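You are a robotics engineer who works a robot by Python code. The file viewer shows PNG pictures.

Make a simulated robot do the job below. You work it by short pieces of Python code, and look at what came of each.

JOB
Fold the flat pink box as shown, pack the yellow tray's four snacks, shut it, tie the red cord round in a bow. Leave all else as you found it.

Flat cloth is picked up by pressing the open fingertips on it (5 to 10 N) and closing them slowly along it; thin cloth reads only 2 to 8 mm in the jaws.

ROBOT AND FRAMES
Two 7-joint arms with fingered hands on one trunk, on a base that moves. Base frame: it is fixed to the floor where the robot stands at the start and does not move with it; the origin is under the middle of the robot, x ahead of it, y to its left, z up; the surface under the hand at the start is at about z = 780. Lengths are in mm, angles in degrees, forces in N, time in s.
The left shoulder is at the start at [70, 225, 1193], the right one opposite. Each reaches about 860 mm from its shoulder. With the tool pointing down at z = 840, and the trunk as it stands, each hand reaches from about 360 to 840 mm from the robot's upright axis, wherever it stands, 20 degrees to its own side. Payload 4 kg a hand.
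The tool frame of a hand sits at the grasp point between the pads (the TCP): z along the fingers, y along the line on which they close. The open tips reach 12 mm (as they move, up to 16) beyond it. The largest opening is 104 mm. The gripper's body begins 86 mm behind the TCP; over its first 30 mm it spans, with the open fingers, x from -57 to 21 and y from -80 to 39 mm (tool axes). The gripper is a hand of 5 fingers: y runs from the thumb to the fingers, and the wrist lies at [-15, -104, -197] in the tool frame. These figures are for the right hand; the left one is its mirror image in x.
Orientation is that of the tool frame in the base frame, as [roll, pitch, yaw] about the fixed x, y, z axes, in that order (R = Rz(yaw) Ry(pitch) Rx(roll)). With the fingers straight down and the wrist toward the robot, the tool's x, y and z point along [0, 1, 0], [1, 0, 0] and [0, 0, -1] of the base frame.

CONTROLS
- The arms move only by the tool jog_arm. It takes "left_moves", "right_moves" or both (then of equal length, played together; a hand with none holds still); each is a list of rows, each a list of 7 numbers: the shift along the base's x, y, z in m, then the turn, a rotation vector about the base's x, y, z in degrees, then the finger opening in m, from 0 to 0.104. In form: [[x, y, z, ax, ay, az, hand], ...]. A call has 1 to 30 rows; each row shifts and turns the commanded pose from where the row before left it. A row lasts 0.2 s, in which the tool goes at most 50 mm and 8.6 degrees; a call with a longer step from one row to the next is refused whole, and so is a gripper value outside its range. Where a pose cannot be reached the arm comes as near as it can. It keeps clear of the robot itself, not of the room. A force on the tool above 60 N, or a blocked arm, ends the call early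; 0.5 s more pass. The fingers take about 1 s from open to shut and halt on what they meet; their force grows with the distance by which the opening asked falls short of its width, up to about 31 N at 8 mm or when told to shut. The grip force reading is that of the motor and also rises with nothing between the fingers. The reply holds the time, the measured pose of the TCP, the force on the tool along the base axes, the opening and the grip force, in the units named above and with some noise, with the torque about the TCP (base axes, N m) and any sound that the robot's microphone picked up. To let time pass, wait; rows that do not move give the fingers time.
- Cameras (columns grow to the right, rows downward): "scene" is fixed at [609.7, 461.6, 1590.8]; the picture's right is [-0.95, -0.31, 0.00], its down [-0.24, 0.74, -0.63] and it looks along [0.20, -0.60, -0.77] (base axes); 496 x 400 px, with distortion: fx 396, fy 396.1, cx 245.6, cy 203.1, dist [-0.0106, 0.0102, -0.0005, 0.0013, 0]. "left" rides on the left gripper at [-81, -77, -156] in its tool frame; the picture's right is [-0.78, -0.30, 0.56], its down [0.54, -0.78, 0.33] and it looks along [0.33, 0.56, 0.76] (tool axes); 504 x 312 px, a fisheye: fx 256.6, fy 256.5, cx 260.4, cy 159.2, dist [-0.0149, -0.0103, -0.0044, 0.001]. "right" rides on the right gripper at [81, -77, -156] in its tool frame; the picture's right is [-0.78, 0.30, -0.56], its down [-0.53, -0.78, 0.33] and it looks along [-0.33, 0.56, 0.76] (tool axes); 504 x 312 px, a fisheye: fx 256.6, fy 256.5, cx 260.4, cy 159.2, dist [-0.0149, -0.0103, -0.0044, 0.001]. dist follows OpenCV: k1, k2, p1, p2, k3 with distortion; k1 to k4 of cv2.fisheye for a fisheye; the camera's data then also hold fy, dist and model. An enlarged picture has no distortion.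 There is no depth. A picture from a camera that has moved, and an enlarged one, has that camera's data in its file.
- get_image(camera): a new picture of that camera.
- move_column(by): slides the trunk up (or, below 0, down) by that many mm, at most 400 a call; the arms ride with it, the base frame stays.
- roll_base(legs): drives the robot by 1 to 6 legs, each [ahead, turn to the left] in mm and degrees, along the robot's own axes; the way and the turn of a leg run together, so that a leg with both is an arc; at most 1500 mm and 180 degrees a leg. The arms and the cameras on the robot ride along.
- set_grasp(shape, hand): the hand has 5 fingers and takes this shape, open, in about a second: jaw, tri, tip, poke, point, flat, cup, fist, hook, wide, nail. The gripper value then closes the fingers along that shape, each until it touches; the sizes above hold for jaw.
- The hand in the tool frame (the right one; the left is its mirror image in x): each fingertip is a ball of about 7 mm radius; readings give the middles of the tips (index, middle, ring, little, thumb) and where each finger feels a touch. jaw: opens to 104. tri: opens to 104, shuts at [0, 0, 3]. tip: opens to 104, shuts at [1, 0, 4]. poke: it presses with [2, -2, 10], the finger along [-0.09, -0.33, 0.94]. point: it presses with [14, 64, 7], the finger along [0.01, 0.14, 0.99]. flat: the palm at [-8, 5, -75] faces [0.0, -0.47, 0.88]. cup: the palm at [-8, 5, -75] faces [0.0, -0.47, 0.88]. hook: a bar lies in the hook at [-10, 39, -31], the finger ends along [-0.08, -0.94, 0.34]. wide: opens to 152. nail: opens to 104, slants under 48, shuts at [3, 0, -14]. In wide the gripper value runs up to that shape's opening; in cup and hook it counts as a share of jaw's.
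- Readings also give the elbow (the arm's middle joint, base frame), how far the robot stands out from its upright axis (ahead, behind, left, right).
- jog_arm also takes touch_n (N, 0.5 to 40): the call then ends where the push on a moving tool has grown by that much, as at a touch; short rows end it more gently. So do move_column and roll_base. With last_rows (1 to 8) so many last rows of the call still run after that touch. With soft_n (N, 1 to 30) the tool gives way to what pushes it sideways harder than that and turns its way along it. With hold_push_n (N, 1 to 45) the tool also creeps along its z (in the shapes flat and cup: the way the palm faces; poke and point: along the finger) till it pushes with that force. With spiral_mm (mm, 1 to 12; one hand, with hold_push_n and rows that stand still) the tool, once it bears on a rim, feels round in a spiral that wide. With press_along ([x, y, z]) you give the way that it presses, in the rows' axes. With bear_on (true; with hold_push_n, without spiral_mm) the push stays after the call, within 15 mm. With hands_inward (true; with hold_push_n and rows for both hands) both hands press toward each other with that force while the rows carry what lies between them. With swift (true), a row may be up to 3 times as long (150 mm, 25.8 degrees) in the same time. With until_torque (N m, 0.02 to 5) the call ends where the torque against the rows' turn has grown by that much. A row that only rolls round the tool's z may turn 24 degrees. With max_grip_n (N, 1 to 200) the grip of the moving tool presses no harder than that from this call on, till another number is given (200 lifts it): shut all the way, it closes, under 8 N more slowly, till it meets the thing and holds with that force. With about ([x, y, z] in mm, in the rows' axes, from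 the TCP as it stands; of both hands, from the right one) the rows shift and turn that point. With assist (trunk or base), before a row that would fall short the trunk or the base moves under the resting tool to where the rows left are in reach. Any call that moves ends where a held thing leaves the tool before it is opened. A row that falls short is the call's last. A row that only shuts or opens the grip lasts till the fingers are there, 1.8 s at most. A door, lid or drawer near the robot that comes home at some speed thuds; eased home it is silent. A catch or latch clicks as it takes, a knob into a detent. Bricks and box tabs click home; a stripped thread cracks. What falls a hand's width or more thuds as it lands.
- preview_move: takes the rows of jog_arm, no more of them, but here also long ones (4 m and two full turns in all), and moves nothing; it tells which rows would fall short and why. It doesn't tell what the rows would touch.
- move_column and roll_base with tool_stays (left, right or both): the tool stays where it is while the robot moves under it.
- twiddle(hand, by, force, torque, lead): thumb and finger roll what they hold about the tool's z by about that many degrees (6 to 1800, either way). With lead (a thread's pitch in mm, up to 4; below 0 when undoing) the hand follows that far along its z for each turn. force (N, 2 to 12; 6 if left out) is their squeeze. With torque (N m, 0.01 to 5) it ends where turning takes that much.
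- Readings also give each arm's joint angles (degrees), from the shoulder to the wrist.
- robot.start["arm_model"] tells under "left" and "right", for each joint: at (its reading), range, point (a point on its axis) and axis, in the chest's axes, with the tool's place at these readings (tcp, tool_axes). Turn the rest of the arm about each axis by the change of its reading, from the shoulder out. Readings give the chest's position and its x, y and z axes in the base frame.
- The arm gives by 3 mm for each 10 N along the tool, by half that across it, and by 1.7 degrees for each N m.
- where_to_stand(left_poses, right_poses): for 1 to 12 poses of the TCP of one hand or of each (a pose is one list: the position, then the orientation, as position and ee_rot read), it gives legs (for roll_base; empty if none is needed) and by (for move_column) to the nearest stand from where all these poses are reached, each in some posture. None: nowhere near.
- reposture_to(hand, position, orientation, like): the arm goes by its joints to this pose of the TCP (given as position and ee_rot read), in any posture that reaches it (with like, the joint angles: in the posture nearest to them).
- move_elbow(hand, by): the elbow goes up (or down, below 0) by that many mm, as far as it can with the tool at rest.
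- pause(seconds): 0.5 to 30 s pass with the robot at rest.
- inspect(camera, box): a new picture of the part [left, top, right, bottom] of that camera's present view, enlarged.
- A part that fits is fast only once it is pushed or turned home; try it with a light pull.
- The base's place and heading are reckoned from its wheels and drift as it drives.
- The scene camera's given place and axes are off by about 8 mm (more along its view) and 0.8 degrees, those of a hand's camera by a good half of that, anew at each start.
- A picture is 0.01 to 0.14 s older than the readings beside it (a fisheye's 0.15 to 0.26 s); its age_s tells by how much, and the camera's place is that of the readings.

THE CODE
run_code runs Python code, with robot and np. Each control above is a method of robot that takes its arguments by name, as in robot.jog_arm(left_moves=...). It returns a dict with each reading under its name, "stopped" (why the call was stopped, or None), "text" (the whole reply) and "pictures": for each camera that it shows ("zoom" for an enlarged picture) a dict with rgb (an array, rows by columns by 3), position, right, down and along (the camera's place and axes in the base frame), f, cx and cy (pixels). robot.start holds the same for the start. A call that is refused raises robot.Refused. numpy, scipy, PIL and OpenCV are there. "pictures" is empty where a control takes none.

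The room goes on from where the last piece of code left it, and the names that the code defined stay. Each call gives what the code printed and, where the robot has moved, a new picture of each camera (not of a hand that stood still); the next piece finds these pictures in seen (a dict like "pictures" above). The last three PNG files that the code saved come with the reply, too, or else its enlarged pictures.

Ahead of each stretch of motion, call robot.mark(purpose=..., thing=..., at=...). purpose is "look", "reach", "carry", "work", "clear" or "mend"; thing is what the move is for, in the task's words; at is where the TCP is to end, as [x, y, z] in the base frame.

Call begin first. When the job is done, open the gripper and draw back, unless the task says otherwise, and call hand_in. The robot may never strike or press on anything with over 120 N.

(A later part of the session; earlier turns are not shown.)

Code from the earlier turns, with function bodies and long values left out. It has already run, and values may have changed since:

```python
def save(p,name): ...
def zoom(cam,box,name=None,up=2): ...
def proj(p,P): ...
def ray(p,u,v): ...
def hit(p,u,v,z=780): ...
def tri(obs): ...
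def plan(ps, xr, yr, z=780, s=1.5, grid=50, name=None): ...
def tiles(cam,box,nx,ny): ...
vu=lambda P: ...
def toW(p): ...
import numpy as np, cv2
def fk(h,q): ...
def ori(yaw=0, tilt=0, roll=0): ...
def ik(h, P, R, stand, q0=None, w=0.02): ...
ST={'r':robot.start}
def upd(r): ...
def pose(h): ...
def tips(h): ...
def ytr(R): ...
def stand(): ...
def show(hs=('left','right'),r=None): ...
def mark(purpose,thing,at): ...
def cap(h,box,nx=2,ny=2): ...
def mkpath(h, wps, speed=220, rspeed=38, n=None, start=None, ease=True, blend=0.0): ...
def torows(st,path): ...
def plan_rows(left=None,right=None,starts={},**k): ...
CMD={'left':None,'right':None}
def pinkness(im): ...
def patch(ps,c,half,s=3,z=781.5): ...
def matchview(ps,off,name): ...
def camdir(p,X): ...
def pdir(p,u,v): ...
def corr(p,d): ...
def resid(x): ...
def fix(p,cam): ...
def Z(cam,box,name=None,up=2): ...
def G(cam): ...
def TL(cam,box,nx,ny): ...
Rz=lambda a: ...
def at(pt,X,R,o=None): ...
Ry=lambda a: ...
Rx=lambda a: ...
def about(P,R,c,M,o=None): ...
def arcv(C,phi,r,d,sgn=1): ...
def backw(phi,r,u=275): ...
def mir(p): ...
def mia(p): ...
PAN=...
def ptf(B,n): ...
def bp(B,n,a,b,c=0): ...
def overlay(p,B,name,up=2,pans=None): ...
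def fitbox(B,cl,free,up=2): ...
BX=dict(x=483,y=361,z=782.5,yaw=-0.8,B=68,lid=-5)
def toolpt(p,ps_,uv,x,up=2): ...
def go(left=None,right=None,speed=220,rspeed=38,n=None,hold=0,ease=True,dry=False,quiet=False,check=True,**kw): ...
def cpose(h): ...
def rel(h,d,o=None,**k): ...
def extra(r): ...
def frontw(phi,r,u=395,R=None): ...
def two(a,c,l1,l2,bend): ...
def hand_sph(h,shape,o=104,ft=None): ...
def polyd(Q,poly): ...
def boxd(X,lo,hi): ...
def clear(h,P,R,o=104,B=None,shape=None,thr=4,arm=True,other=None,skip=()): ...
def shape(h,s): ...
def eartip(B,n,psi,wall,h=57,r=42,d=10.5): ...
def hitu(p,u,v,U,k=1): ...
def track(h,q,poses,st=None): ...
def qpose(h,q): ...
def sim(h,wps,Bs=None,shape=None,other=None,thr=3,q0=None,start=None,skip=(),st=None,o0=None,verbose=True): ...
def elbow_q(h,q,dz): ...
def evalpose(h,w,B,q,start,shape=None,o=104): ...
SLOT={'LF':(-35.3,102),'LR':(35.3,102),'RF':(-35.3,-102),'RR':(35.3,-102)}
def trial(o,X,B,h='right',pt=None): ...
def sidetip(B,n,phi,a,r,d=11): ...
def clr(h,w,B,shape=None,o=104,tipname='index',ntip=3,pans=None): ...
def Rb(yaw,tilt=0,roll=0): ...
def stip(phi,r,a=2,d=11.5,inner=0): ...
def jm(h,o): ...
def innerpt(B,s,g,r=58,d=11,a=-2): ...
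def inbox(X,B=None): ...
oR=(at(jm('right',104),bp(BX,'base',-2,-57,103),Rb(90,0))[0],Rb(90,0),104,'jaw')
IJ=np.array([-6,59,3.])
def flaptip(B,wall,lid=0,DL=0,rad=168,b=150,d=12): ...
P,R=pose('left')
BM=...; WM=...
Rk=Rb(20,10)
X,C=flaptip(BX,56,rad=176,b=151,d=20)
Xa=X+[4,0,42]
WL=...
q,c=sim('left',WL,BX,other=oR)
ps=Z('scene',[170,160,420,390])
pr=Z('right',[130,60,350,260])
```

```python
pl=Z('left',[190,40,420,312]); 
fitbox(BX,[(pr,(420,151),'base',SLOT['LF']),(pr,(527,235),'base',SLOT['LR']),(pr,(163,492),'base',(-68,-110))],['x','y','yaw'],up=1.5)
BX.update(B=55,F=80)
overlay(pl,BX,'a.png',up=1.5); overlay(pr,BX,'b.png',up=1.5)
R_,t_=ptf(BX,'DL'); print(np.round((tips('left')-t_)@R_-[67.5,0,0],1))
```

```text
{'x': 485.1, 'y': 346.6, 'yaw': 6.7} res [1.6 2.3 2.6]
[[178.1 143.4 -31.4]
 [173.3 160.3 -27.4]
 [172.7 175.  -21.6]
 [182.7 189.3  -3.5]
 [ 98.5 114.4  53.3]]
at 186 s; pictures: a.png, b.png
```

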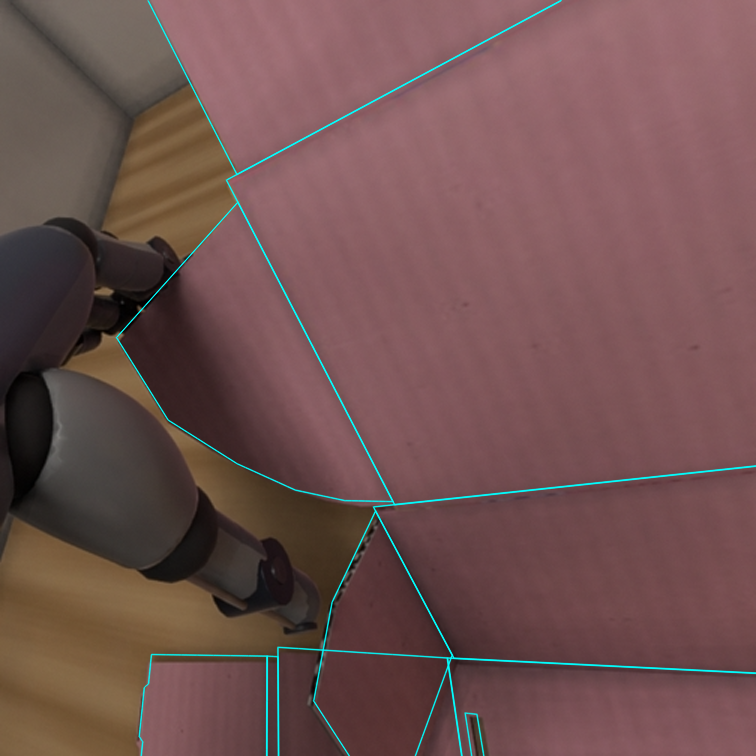

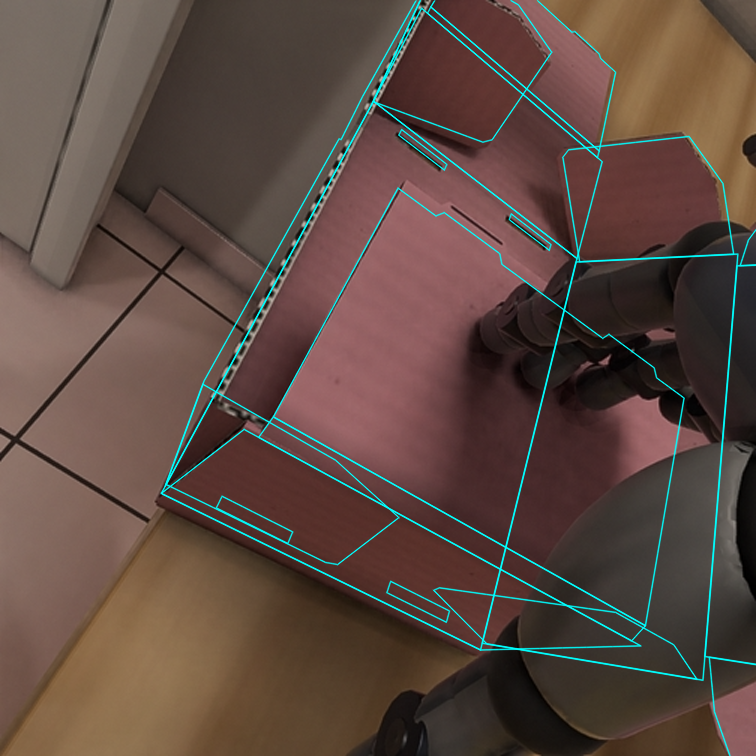

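```python
def flappt(wall,lid=0,DL=0,rad=163,b=146,d=1.5):
    C=dict(BX,B=wall,lid=lid,DL=DL); return bp(C,'DL',67.5+rad,b,-d),C
P,R=pose('left'); CMD['left']=None
X,C=flappt(55,DL=3); Rk=Rb(10,-8)
WL=[(P+[8,3,14],R,100),(X+[0,0,5],Rk,50),(X+[0,0,3],Rk,24)]
q,c=sim('left',WL,BX,other=oR)
WM=[];BM=[]
for wall,lid,DL in[(62,4,5),(72,7,6),(81,9,7),(88,11,8)]:
    X,C=flappt(wall,lid,DL); WM.append((X+[0,0,3],Rb(10,-8+(wall-55)*0.45),0)); BM.append(C)
q,c=sim('left',WM,BM,other=oR,q0=q,start=c,o0=0)
```

```text
0 [613 497 918] q [ 31  32 -16 101  20 -79  27] el [210 477 960]  index-DL -1
  1 [627 510 922] q [ 45  30 -20  82  33 -89  13] el [ 268  483 1003]  
  2 [627 510 920] q [ 45  30 -20  82  33 -89  13] el [ 267  482 1003]  ring-DL 2
  0 [604 507 933] q [ 40  33 -17  91  33 -90  16] el [242 492 993]  thumb-DL -7, index-DL -3, middle-DL -3, ring-DL -4
  1 [572 504 944] q [ 33  37 -13 103  34 -89  19] el [204 501 981]  index-DL -1, middle-DL -3, ring-DL -3, thumb-DL -1
  2 [544 500 948] q [ 25  40  -8 112  34 -87  21] el [166 506 972]  index-DL -1, middle-DL -2, ring-DL -2, thumb-DL -1
  3 [520 497 947] q [ 18  42  -4 118  34 -84  22] el [133 507 965]  index-DL -1, middle-DL -2, ring-DL -1, thumb-DL -1
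at 186 s; pictures: none, as the robot has not moved
```

```python
oRn=at(jm('right',104),bp(BX,'base',-3,-58,107),Rb(88,0),104)
print(np.round(oRn[0]-CMD['right'][0],1))
r=go(left=WL,right=[oRn],speed=80)
r=go(left=[(WL[-1][0],Rk,0)],max_grip_n=4,hold=2)
mark('work','back wall of the box',WM[-1][0])
r=go(left=WM[:3],speed=60,hold=2); show(('right',))
pr=Z('right',[130,0,400,260]); overlay(pr,BM[2],'a.png',up=1.5)
pl=Z('left',[190,40,504,312]); overlay(pl,BM[2],'b.png',up=1.5)
```

```text
[ 0.3 -1.6  4. ]
  >>  right_touch: [-, [-6.8, 62.1, 11.5], -, -, -]
L [624.1 507.3 918.4] ytr [16.9 -8.5  0. ] F [ 0.2 -0.2  0.5] w 22.5 g 0.0 el [ 268  483 1000] q [ 44  30 -19  83  32 -90  14]
R [484.8 227.6 892.4] ytr [94.8  0.5  0.1] F [0.5 0.3 0.5] w 102.0 g 0.2 el [ 453 -151  954] q [  41   12  -52  106 -128   82  168]
  >>  left_touch: [[-6.2, 8.4, -17.8], [12.5, 0.6, 1.4], [23.7, 2.4, -1.3], -, [-0.8, -6.4, 6.2]] | right_touch: [-, [-7.3, 62.0, 12.0], -, -, -] | Lmean [0.25 0.61 0.42] | Rmean [ 0.53 -0.45  1.18]
L [626.6 511.5 921. ] ytr [16.5 -8.1  0.1] F [0.3 0.1 0. ] w 2.4 g 3.9 el [ 269  483 1006] q [ 45  30 -19  82  32 -89  13]
  >>  left_touch: [[-6.5, -0.3, 2.6], [10.1, 0.8, 3.5], [24.0, 3.3, -1.1], -, [0.3, -3.7, 4.3]] | right_touch: [-, [-5.6, 61.8, 11.0], -, -, -] | Lmean [0.31 0.12 2.51] | Rmean [ 0.36 -0.06  0.55]
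L [543.6 499.  947.8] ytr [16.4  3.8  0. ] F [ 1.3 -0.1  2.9] w 1.9 g 3.7 el [165 508 970] q [ 25  40  -8 112  34 -87  21]
R [484.8 227.6 892.6] ytr [94.8  0.4  0.1] F [1.  0.6 1.4] w 101.4 g 0.1 el [ 453 -151  954] q [  41   12  -52  106 -128   82  168]
at 192 s; pictures: scene, left, a.png, b.png
```

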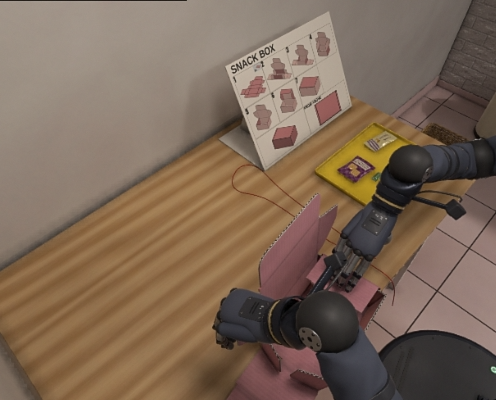

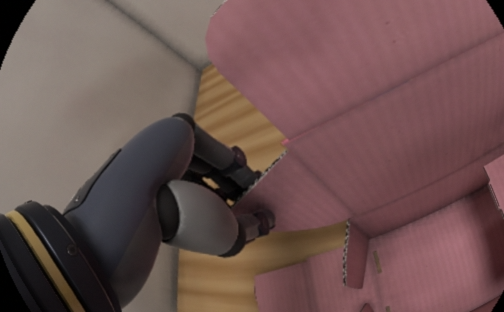

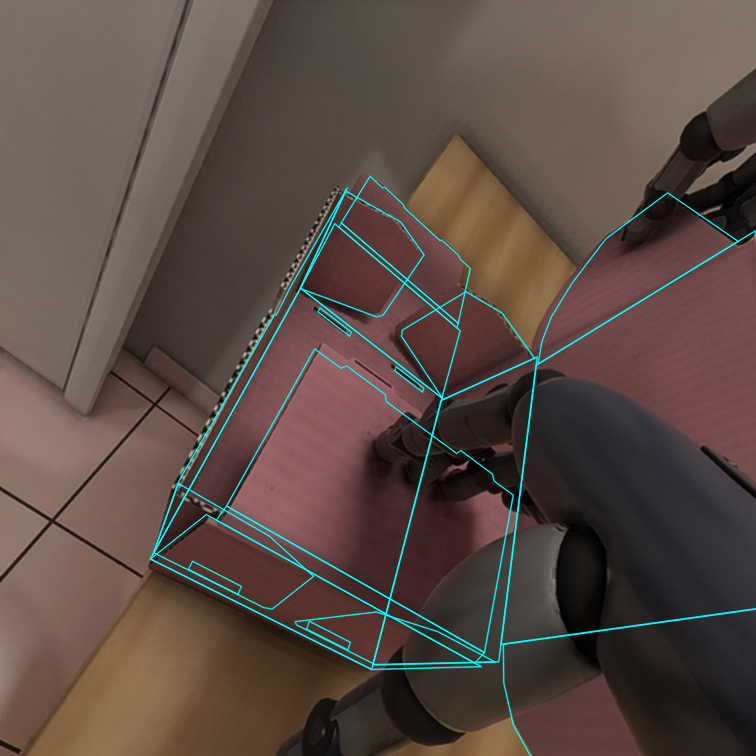

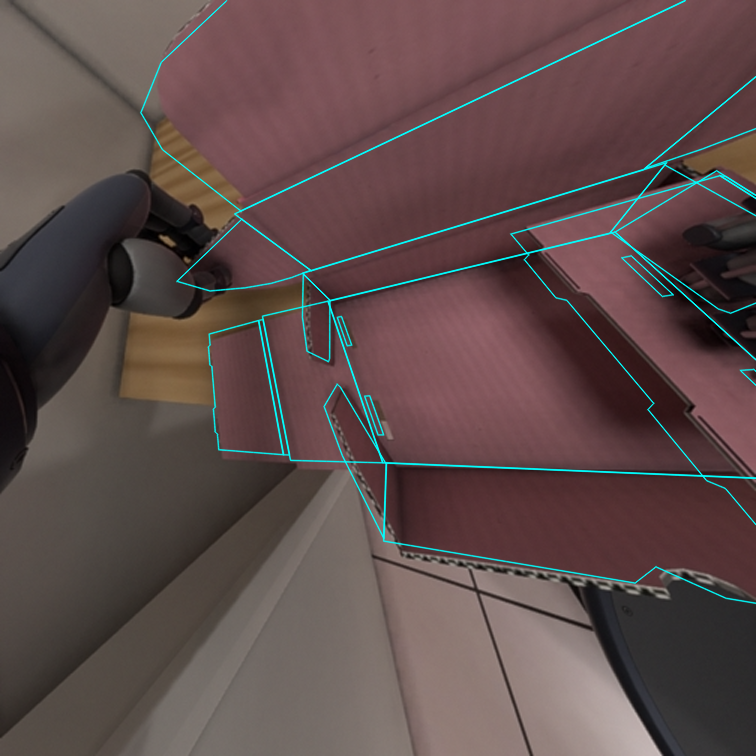

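```python
r=go(left=[(WM[3][0]+[0,0,0.5],WM[3][1],0)],speed=40,hold=2)
BX.update(B=88,lid=9,DL=6,F=79,x=484,y=345,yaw=7)
def rinner(g,r_=54,o=104,out=90,a=-5):
    H=np.array([-108+84*np.cos(np.radians(180-out))+3,87]); gg=np.radians(g)
    return at(jm('right',o),bp(BX,'base',a,H[0]+r_*np.sin(gg)-11*np.cos(gg),H[1]+r_*np.cos(gg)+11*np.sin(gg)),Rb(88,0),o)
mark('work','right inner wall',rinner(180,o=10)[0])
r=go(right=[rinner(92,out=88),rinner(108,out=88,o=90),rinner(122,out=88,o=70)],speed=25,ease=False,touch_n=6); show(('left',))
C=dict(BX,SR=89,IR=120)
pr=Z('right',[130,60,350,260]); overlay(pr,C,'a.png',up=1.5)
pl=Z('left',[330,110,504,290]); overlay(pl,C,'b.png',up=1.5)
```

```text
>>  left_touch: [[-6.2, 0.0, 3.2], [10.6, 1.4, 3.6], -, -, [-1.4, -3.9, 2.9]] | right_touch: [-, [-7.4, 61.9, 10.5], -, -, -] | Lmean [0.47 0.03 0.85] | Rmean [ 0.09 -0.03  0.85]
L [522.2 497.  947.9] ytr [16.4  6.9  0. ] F [ 0.5 -0.3  0.7] w 1.4 g 2.6 el [135 506 962] q [ 18  41  -4 118  34 -85  22]
  >>  left_touch: [[-5.7, -0.3, 4.0], [10.4, 0.4, 2.0], [23.9, 2.2, -0.9], -, [-1.1, -2.9, 3.2]] | right_touch: [-, [-15.4, 42.1, 12.5], -, -, -]
R [477.1 246.5 855. ] ytr [94.7 -0.2  0.2] F [-0.9  0.9  0.8] w 71.7 g 0.2 el [ 438 -143  945] q [  39    9  -55  101 -131   78  166]
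L [522.2 497.  947.9] ytr [16.4  6.9  0. ] F [-0.5  0.6  0.1] w 1.5 g 3.1 el [138 507 963] q [ 18  41  -4 118  34 -85  22]
at 196 s; pictures: scene, right, left, a.png, b.png
```

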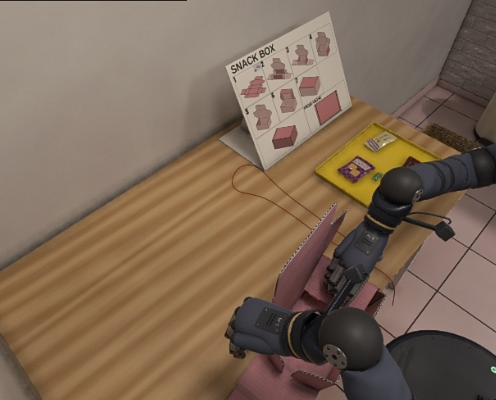

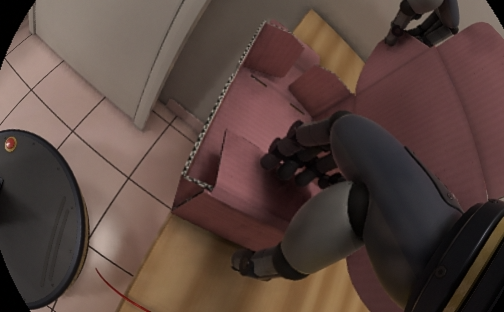

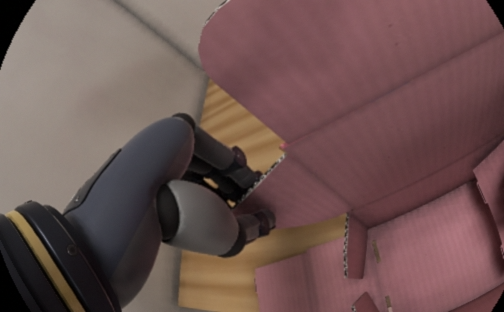

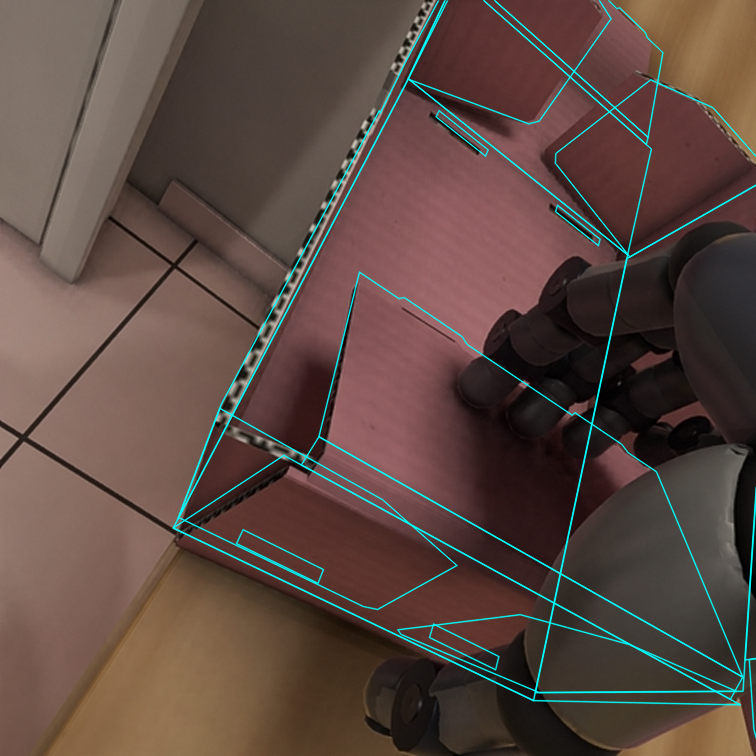

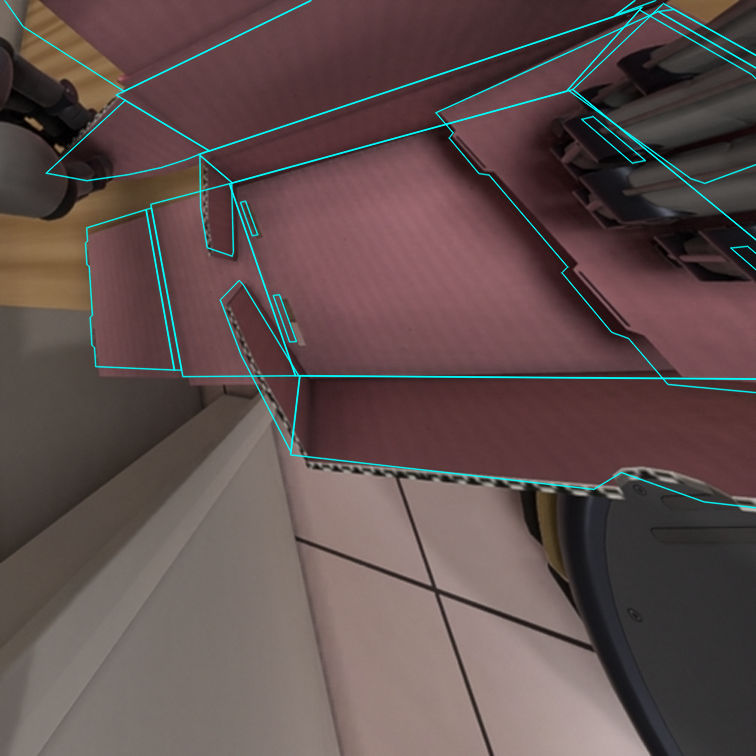

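```python
r=go(right=[rinner(140,o=43),rinner(157,o=29),rinner(170,o=18)],speed=25,ease=False,touch_n=8,max_grip_n=8); show(('left',))
C=dict(BX,SR=90,IR=168)
pr=Z('right',[130,80,350,290]); overlay(pr,C,'a.png',up=1.5)
pl=Z('left',[400,100,504,260]); overlay(pl,C,'b.png',up=1.5)
```

```text
>> stopped in row 8 (right hand): the force on the tool changed by as much as was asked; the commanded pose now l left_touch: [[-6.3, -0.7, 3.2], [11.7, 0.5, 3.1], -, -, [-1.3, -3.5, 4.2]] | right_touch: [[6.2, 26.2, 6.7], -, [-28.4, 25.8, 3.7], -, [0.9, -18.9, 1.7]]
R [480.4 248.8 828.9] ytr [95.4  0.5 -0.3] F [-0.9  1.4  3.5] w 44.4 g 4.7 el [ 433 -146  938] q [  37   10  -56   99 -132   74  163]
L [522.  496.8 947.9] ytr [16.4  6.9  0. ] F [-0.1 -0.7  1.1] w 1.5 g 3.2 el [138 507 963] q [ 18  41  -4 118  34 -85  22]
at 198 s; pictures: scene, right, a.png, b.png
```

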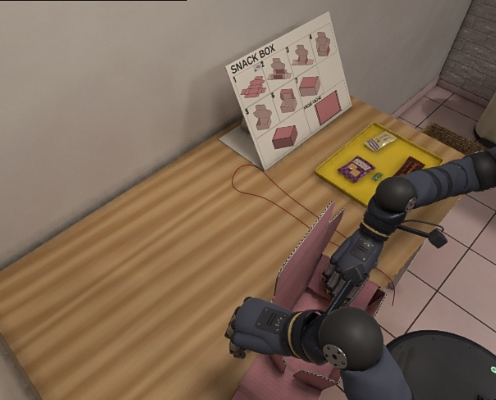

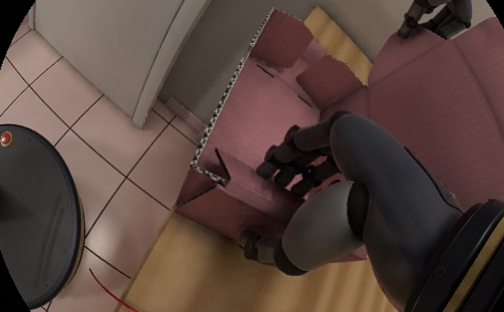

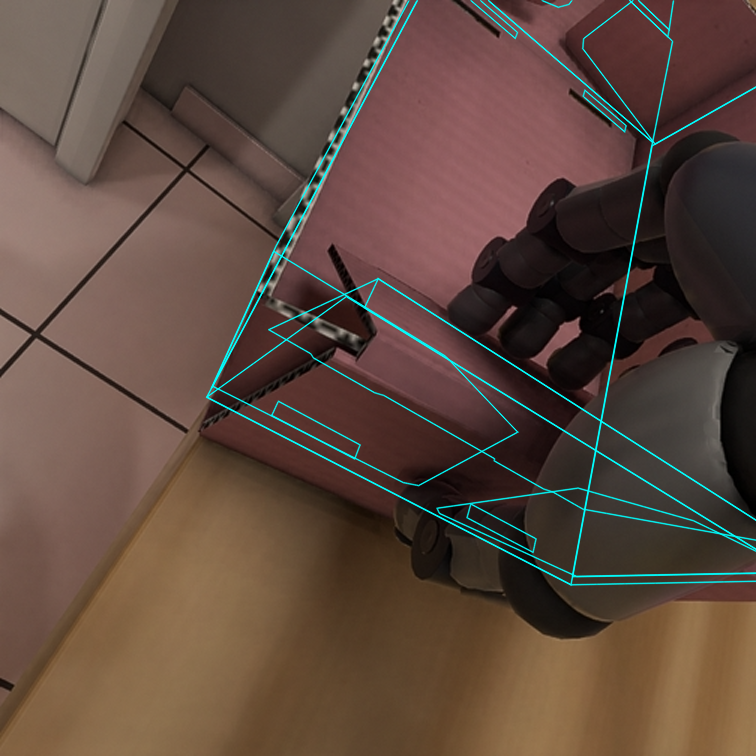

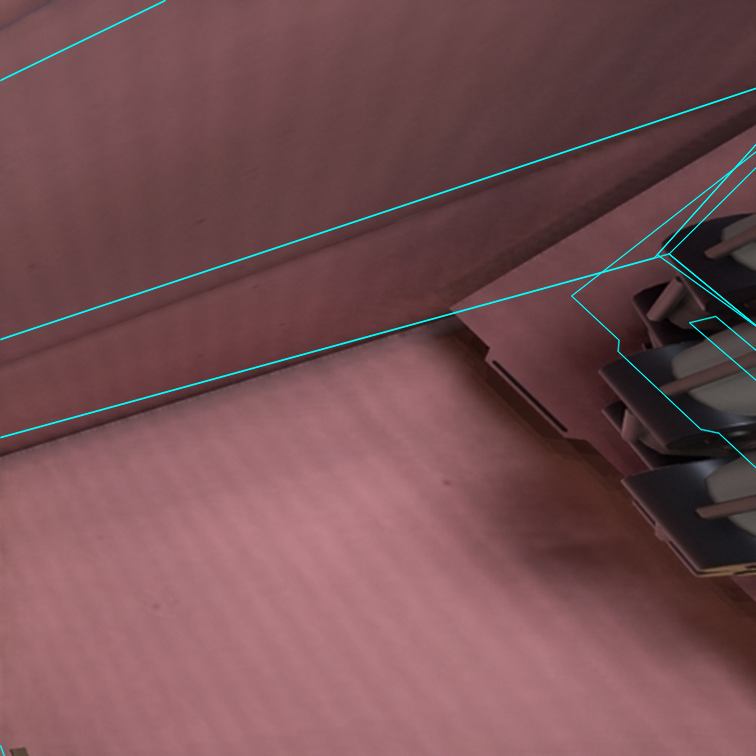

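```python
fitbox(BX,[(pr,(478,18),'base',SLOT['LF']),(pr,(590,108),'base',SLOT['LR']),(pr,(206,424),'base',(-68,-110))],['x','y','yaw'],up=1.5)
print(inbox(tips('right')), inbox(pose('right')[0]))
C=dict(BX,SR=85,IR=148,F=77)
overlay(pr,C,'a.png',up=1.5); overlay(pl,C,'b.png',up=1.5)
```

```text
{'x': 483.0, 'y': 341.0, 'yaw': 9.4} res [2.  2.4 2.1]
[[ -22.   -60.9   41.8]
 [  -3.7  -58.9   42.2]
 [  12.2  -61.4   46.6]
 [  27.5  -65.2   58.6]
 [ -18.4 -117.    43.1]] [-17.7 -90.6  45.9]
at 198 s; pictures: a.png, b.png
```

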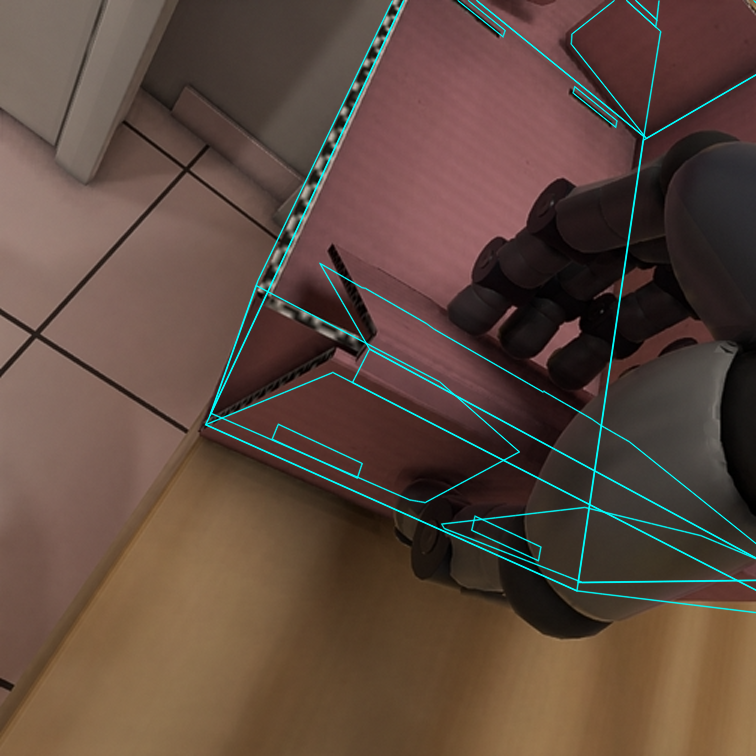

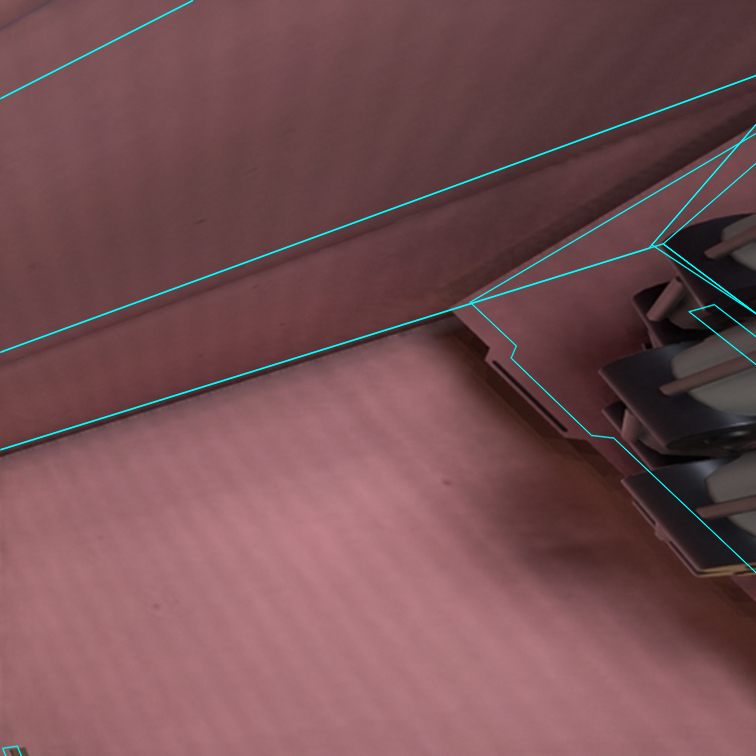

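```python
import inspect as _insp
show()
print(BX)
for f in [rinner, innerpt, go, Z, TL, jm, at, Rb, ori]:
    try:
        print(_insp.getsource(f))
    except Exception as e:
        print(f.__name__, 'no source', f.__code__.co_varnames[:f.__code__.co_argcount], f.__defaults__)
```

```text
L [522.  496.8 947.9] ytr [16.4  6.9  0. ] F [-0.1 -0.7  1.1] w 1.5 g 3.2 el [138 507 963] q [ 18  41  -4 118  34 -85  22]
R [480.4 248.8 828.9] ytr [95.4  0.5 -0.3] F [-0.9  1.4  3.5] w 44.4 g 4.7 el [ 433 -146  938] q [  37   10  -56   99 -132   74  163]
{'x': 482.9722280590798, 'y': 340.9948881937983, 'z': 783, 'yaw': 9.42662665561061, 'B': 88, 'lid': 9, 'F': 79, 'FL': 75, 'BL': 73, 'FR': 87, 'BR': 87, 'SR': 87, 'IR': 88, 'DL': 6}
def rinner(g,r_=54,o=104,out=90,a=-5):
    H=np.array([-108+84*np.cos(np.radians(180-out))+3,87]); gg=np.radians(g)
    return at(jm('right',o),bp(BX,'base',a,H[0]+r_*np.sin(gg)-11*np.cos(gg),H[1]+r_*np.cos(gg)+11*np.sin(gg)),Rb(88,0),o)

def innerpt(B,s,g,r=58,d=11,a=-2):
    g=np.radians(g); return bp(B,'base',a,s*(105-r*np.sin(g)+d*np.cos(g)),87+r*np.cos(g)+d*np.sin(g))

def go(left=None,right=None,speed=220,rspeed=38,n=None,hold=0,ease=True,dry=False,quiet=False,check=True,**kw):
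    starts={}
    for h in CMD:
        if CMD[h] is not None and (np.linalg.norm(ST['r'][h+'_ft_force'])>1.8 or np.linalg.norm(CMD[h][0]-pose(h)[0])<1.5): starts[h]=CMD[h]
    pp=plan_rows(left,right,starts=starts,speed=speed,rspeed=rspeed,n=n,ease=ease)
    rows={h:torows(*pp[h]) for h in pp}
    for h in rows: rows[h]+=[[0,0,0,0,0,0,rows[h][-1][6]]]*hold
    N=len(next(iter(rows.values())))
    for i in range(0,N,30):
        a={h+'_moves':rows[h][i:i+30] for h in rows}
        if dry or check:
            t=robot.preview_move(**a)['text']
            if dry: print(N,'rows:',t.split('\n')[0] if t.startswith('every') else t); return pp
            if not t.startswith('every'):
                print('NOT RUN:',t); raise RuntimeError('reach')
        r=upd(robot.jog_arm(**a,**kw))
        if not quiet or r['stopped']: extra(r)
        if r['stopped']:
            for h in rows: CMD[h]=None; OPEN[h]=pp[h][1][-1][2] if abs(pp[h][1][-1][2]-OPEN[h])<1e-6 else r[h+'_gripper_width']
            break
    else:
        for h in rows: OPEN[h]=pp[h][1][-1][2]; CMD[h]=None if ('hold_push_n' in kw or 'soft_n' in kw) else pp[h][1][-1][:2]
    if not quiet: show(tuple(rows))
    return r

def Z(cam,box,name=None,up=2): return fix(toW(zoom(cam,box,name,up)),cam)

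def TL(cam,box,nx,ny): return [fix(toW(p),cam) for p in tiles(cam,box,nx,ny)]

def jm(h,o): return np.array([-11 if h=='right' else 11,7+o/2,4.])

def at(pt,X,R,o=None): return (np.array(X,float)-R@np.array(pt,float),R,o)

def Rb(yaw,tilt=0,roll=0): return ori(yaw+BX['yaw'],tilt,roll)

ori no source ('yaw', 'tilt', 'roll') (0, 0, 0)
at 198 s; pictures: none, as the robot has not moved
```

```python
ps=G('scene'); 
from PIL import Image
Image.fromarray(ps['rgb']).resize((992,800),Image.LANCZOS).save('s.png')
c=proj(ps,np.array([483,260,830.])); print(c)
x,y=np.array(c).ravel()[:2]
pz=Z('scene',[int(x-45),int(y-40),int(x+45),int(y+40)],'z.png')
pr=G('right'); Image.fromarray(pr['rgb']).resize((1008,624),Image.LANCZOS).save('r.png')
print(tips('right'))
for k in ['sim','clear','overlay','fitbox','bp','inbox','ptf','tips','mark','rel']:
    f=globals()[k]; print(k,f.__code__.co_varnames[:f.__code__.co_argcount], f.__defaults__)
print(PAN); print(SLOT)
```

```text
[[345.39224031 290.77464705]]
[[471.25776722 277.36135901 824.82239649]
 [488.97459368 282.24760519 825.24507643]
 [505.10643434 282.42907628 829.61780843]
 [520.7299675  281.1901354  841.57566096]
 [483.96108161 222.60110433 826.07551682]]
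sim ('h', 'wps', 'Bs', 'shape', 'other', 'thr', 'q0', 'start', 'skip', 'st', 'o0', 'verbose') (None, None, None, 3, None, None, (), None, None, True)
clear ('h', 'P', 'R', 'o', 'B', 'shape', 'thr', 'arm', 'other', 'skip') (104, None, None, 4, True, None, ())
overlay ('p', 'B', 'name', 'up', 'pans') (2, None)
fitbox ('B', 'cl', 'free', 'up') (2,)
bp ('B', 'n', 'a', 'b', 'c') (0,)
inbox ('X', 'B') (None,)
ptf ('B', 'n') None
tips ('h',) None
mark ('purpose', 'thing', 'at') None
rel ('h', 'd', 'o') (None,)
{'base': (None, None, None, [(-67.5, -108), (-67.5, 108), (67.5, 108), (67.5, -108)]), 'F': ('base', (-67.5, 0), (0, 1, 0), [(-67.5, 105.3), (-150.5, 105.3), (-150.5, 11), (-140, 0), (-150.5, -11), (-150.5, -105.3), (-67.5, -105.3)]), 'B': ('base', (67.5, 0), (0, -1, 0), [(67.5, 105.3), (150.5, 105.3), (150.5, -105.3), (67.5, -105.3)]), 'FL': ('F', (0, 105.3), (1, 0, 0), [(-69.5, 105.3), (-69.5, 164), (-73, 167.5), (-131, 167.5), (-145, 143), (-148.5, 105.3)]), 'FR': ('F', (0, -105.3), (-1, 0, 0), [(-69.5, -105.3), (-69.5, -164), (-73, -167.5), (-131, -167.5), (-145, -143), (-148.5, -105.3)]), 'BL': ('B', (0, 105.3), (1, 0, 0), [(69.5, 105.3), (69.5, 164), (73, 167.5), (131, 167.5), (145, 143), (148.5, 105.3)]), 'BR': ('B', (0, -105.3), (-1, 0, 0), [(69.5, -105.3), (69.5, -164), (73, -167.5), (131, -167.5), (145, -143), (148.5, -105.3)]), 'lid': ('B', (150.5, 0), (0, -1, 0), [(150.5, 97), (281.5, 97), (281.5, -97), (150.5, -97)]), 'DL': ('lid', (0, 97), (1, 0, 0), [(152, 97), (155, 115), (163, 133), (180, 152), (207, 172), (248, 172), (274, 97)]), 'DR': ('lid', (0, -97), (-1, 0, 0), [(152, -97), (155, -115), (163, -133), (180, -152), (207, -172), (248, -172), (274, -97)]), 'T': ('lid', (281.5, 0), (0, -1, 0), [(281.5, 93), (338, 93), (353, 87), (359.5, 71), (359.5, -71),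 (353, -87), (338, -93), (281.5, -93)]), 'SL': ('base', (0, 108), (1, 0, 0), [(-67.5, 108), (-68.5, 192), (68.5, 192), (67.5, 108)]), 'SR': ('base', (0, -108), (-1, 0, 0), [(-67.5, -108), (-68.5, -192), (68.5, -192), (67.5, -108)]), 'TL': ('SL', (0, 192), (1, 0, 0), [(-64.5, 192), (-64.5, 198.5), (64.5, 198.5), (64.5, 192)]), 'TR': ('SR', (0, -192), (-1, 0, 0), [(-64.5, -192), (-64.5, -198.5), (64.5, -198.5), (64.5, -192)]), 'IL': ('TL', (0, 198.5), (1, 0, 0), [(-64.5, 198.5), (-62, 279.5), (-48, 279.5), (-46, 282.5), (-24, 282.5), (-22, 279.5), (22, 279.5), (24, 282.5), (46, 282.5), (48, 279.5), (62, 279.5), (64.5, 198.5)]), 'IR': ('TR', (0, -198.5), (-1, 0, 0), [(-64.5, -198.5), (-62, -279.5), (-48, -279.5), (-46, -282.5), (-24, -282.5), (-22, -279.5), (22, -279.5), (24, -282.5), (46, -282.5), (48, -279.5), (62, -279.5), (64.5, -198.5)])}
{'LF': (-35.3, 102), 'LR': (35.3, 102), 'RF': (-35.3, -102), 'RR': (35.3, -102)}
at 198 s; pictures: s.png, z.png, r.png
```

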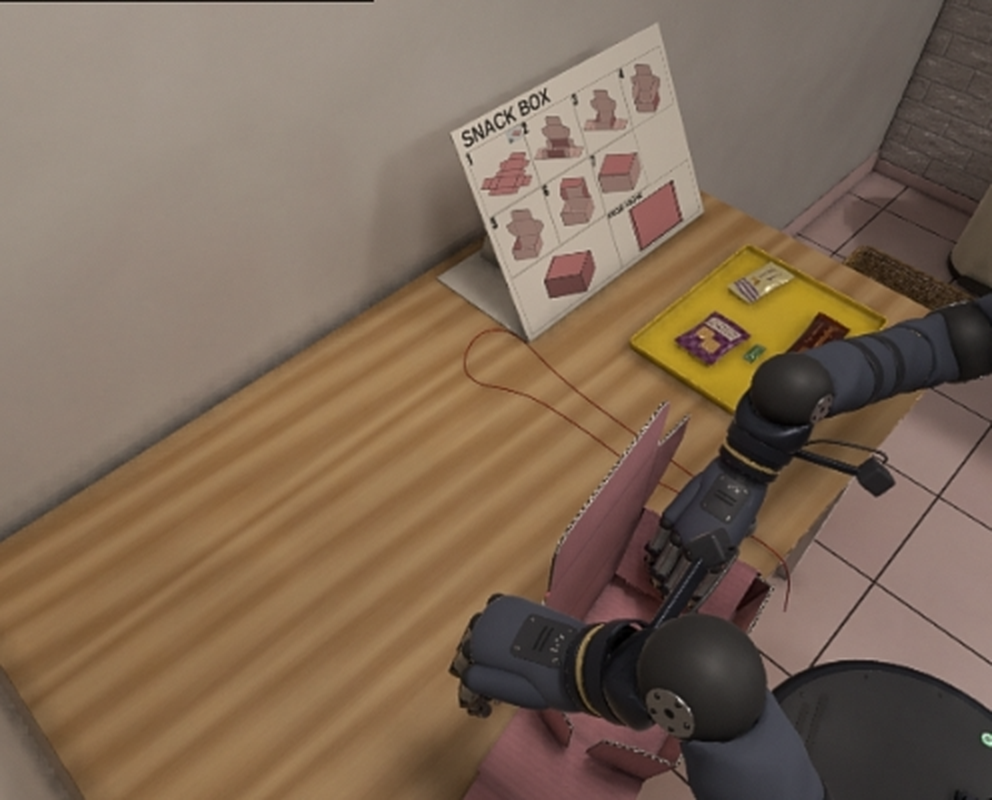

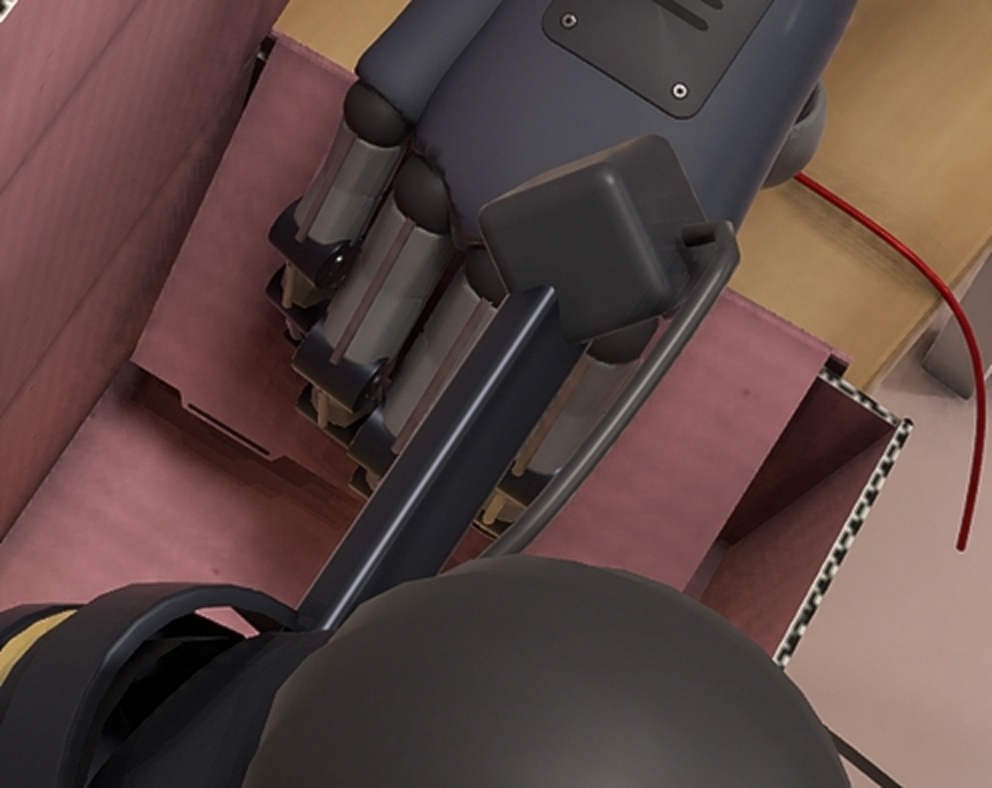

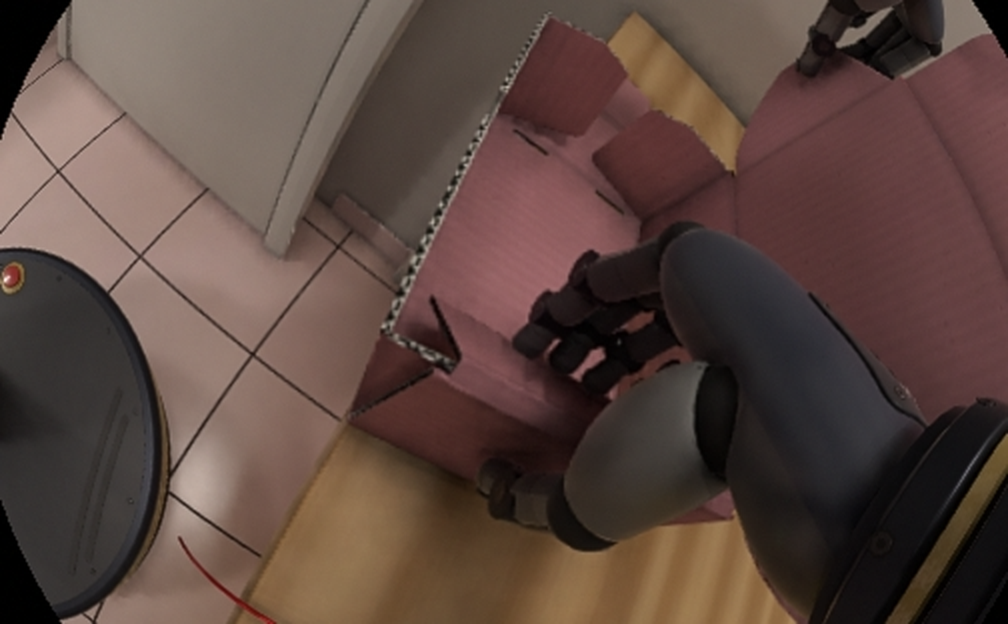

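```python
def rq(b,z,o,a=-15,yaw=89): return (bp(BX,'base',a,b,z),Rb(yaw,0),o)
mark('work','right inner wall',bp(BX,'base',-15,-104,38))
wps=[rq(-92,45,34,-17,87),rq(-96,42,25,-16,88),rq(-100,40,16,-15,88)]
r=go(right=wps,speed=14,rspeed=6,hold=2)
print(r['text'])
print([np.round(inbox(t),1) for t in tips('right')])
pz=Z('scene',[300,250,390,330],'z.png')
```

```text
>>  left_touch: [[-6.2, -0.7, 3.2], [11.0, 0.6, 3.2], -, -, [-1.3, -3.3, 3.2]] | right_touch: [[5.6, 26.9, 6.9], [-12.8, 31.2, 8.6], [-28.4, 27.1, 2.6], -, [0.5, -16.7, 1.7]] | Lmean [ 0.84 -2.18  0.1 ] | Rmean [-1.09  5.66  9.78]
R [482.8 241.  826.5] ytr [97.5  0.4  0. ] F [-0.6  4.9  9.7] w 45.1 g 5.3 el [ 431 -150  938] q [  37   11  -56   98 -129   74  160]
time: 200.2
left_position: [686.7, 217.7, 948.1]
left_ee_rot: [173.1, 0.0, 80.4]
left_ft_force: [-0.2, -1.3, 0.6]
left_mean force: [-0.2, -2.33, 0.1]
left_moment: [0.0, 0.04, 0.0]
left_gripper_width: 0.0
left_grasp_force: 3.9
left_shape: jaw
left_fingertips: [[-5.9, 5.2, 4.1], [11.3, 5.9, 3.8], [28.6, 7.5, 0.0], [42.7, 3.2, -12.5], [-1.0, -8.7, 2.7]]
left_touch: [[-6.2, -0.7, 3.2], [11.0, 0.6, 3.2], -, -, [-1.3, -3.3, 3.2]]
left_joint angles: [18.2, 41.4, -4.1, 118.3, 33.9, -84.6, 21.9]
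left_elbow: [346.7, 395.4, 963.4]
right_position: [539.6, 5.0, 826.5]
right_ee_rot: [179.6, 0.0, 161.5]
right_ft_force: [1.6, 4.7, 9.7]
right_mean force: [1.5, 5.57, 9.78]
right_moment: [0.23, -0.1, 0.04]
right_gripper_width: 45.1
right_grasp_force: 5.3
right_shape: jaw
right_fingertips: [[5.4, 31.5, 4.7], [-10.9, 34.7, 3.6], [-27.8, 31.2, -0.3], [-43.3, 28.6, -12.2], [-0.2, -23.8, 2.4]]
right_touch: [[5.6, 26.9, 6.9], [-12.8, 31.2, 8.6], [-28.4, 27.1, 2.6], -, [0.5, -16.7, 1.7]]
right_joint angles: [36.9, 10.7, -55.8, 98.0, -129.3, 73.5, 159.6]
right_elbow: [321.8, -324.1, 938.5]
right joints allow a turn about the tool's z of: [20.0, -130.0]
trunk travel left (down, up): [-689.0, 251.0]
robot x, y, heading: [103.3, -10.7, -10.5]
stands out: [578.0, 270.0, 520.0, 338.0]
chest position: [100.0, -8.6, 1193.4]
chest axes: [[0.9834, -0.1816, 0.0007], [0.1816, 0.9834, -0.0003], [-0.0006, 0.0004, 1.0]]
[array([-20.9, -66.9,  39. ]), array([ -4.5, -64.2,  40.1]), array([ 12.3, -68.3,  44. ]), array([ 27.7, -71.5,  55.9]), array([ -17.1, -122.4,   40.9])]
at 200 s; pictures: scene, right, z.png
```

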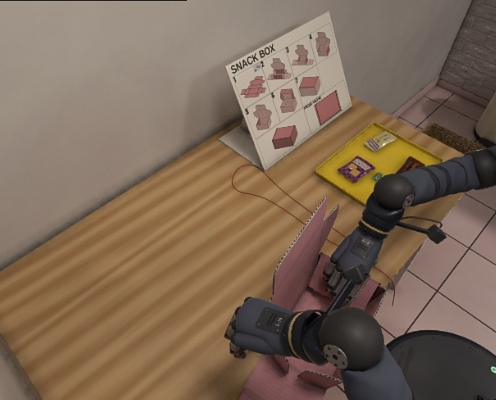

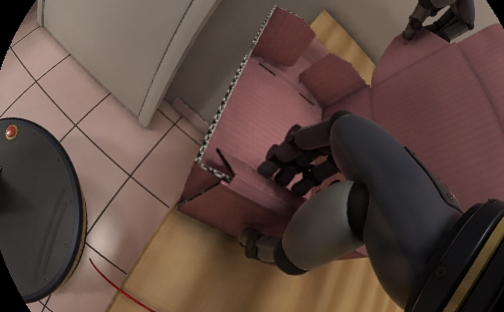

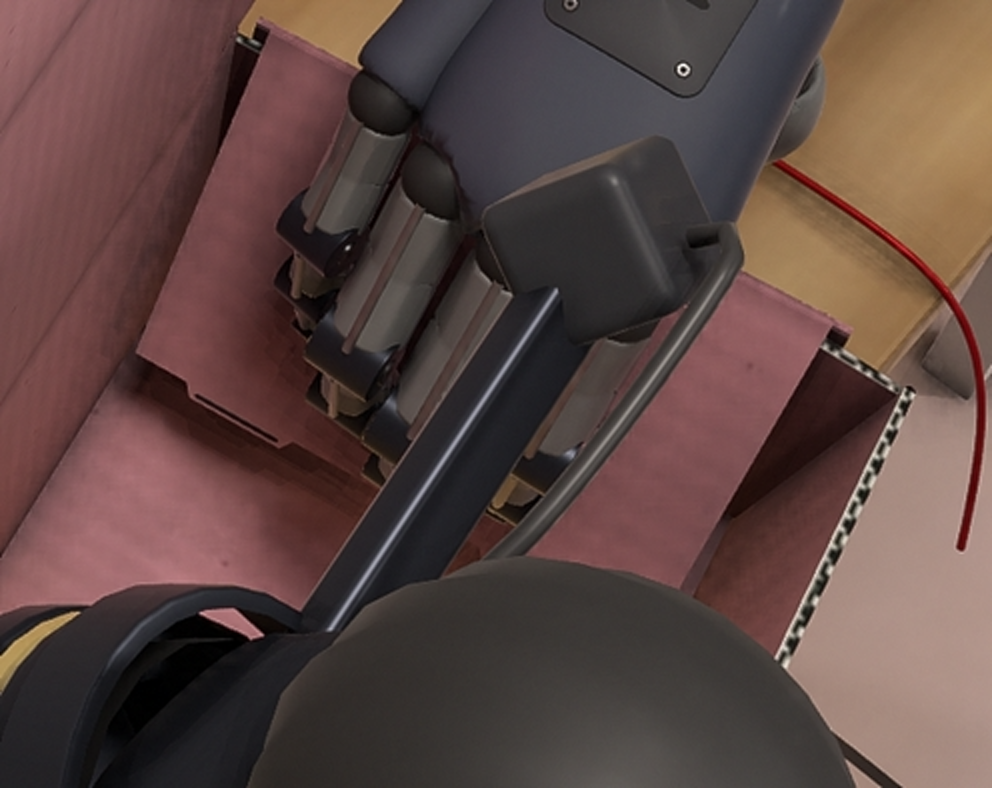

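```python
pr=Z('right',[165,115,285,225],'r.png')
pz=Z('scene',[355,270,395,310],'z.png')
pz2=Z('scene',[312,245,352,285],'z2.png')
```

```text
at 200 s; pictures: r.png, z.png, z2.png
```

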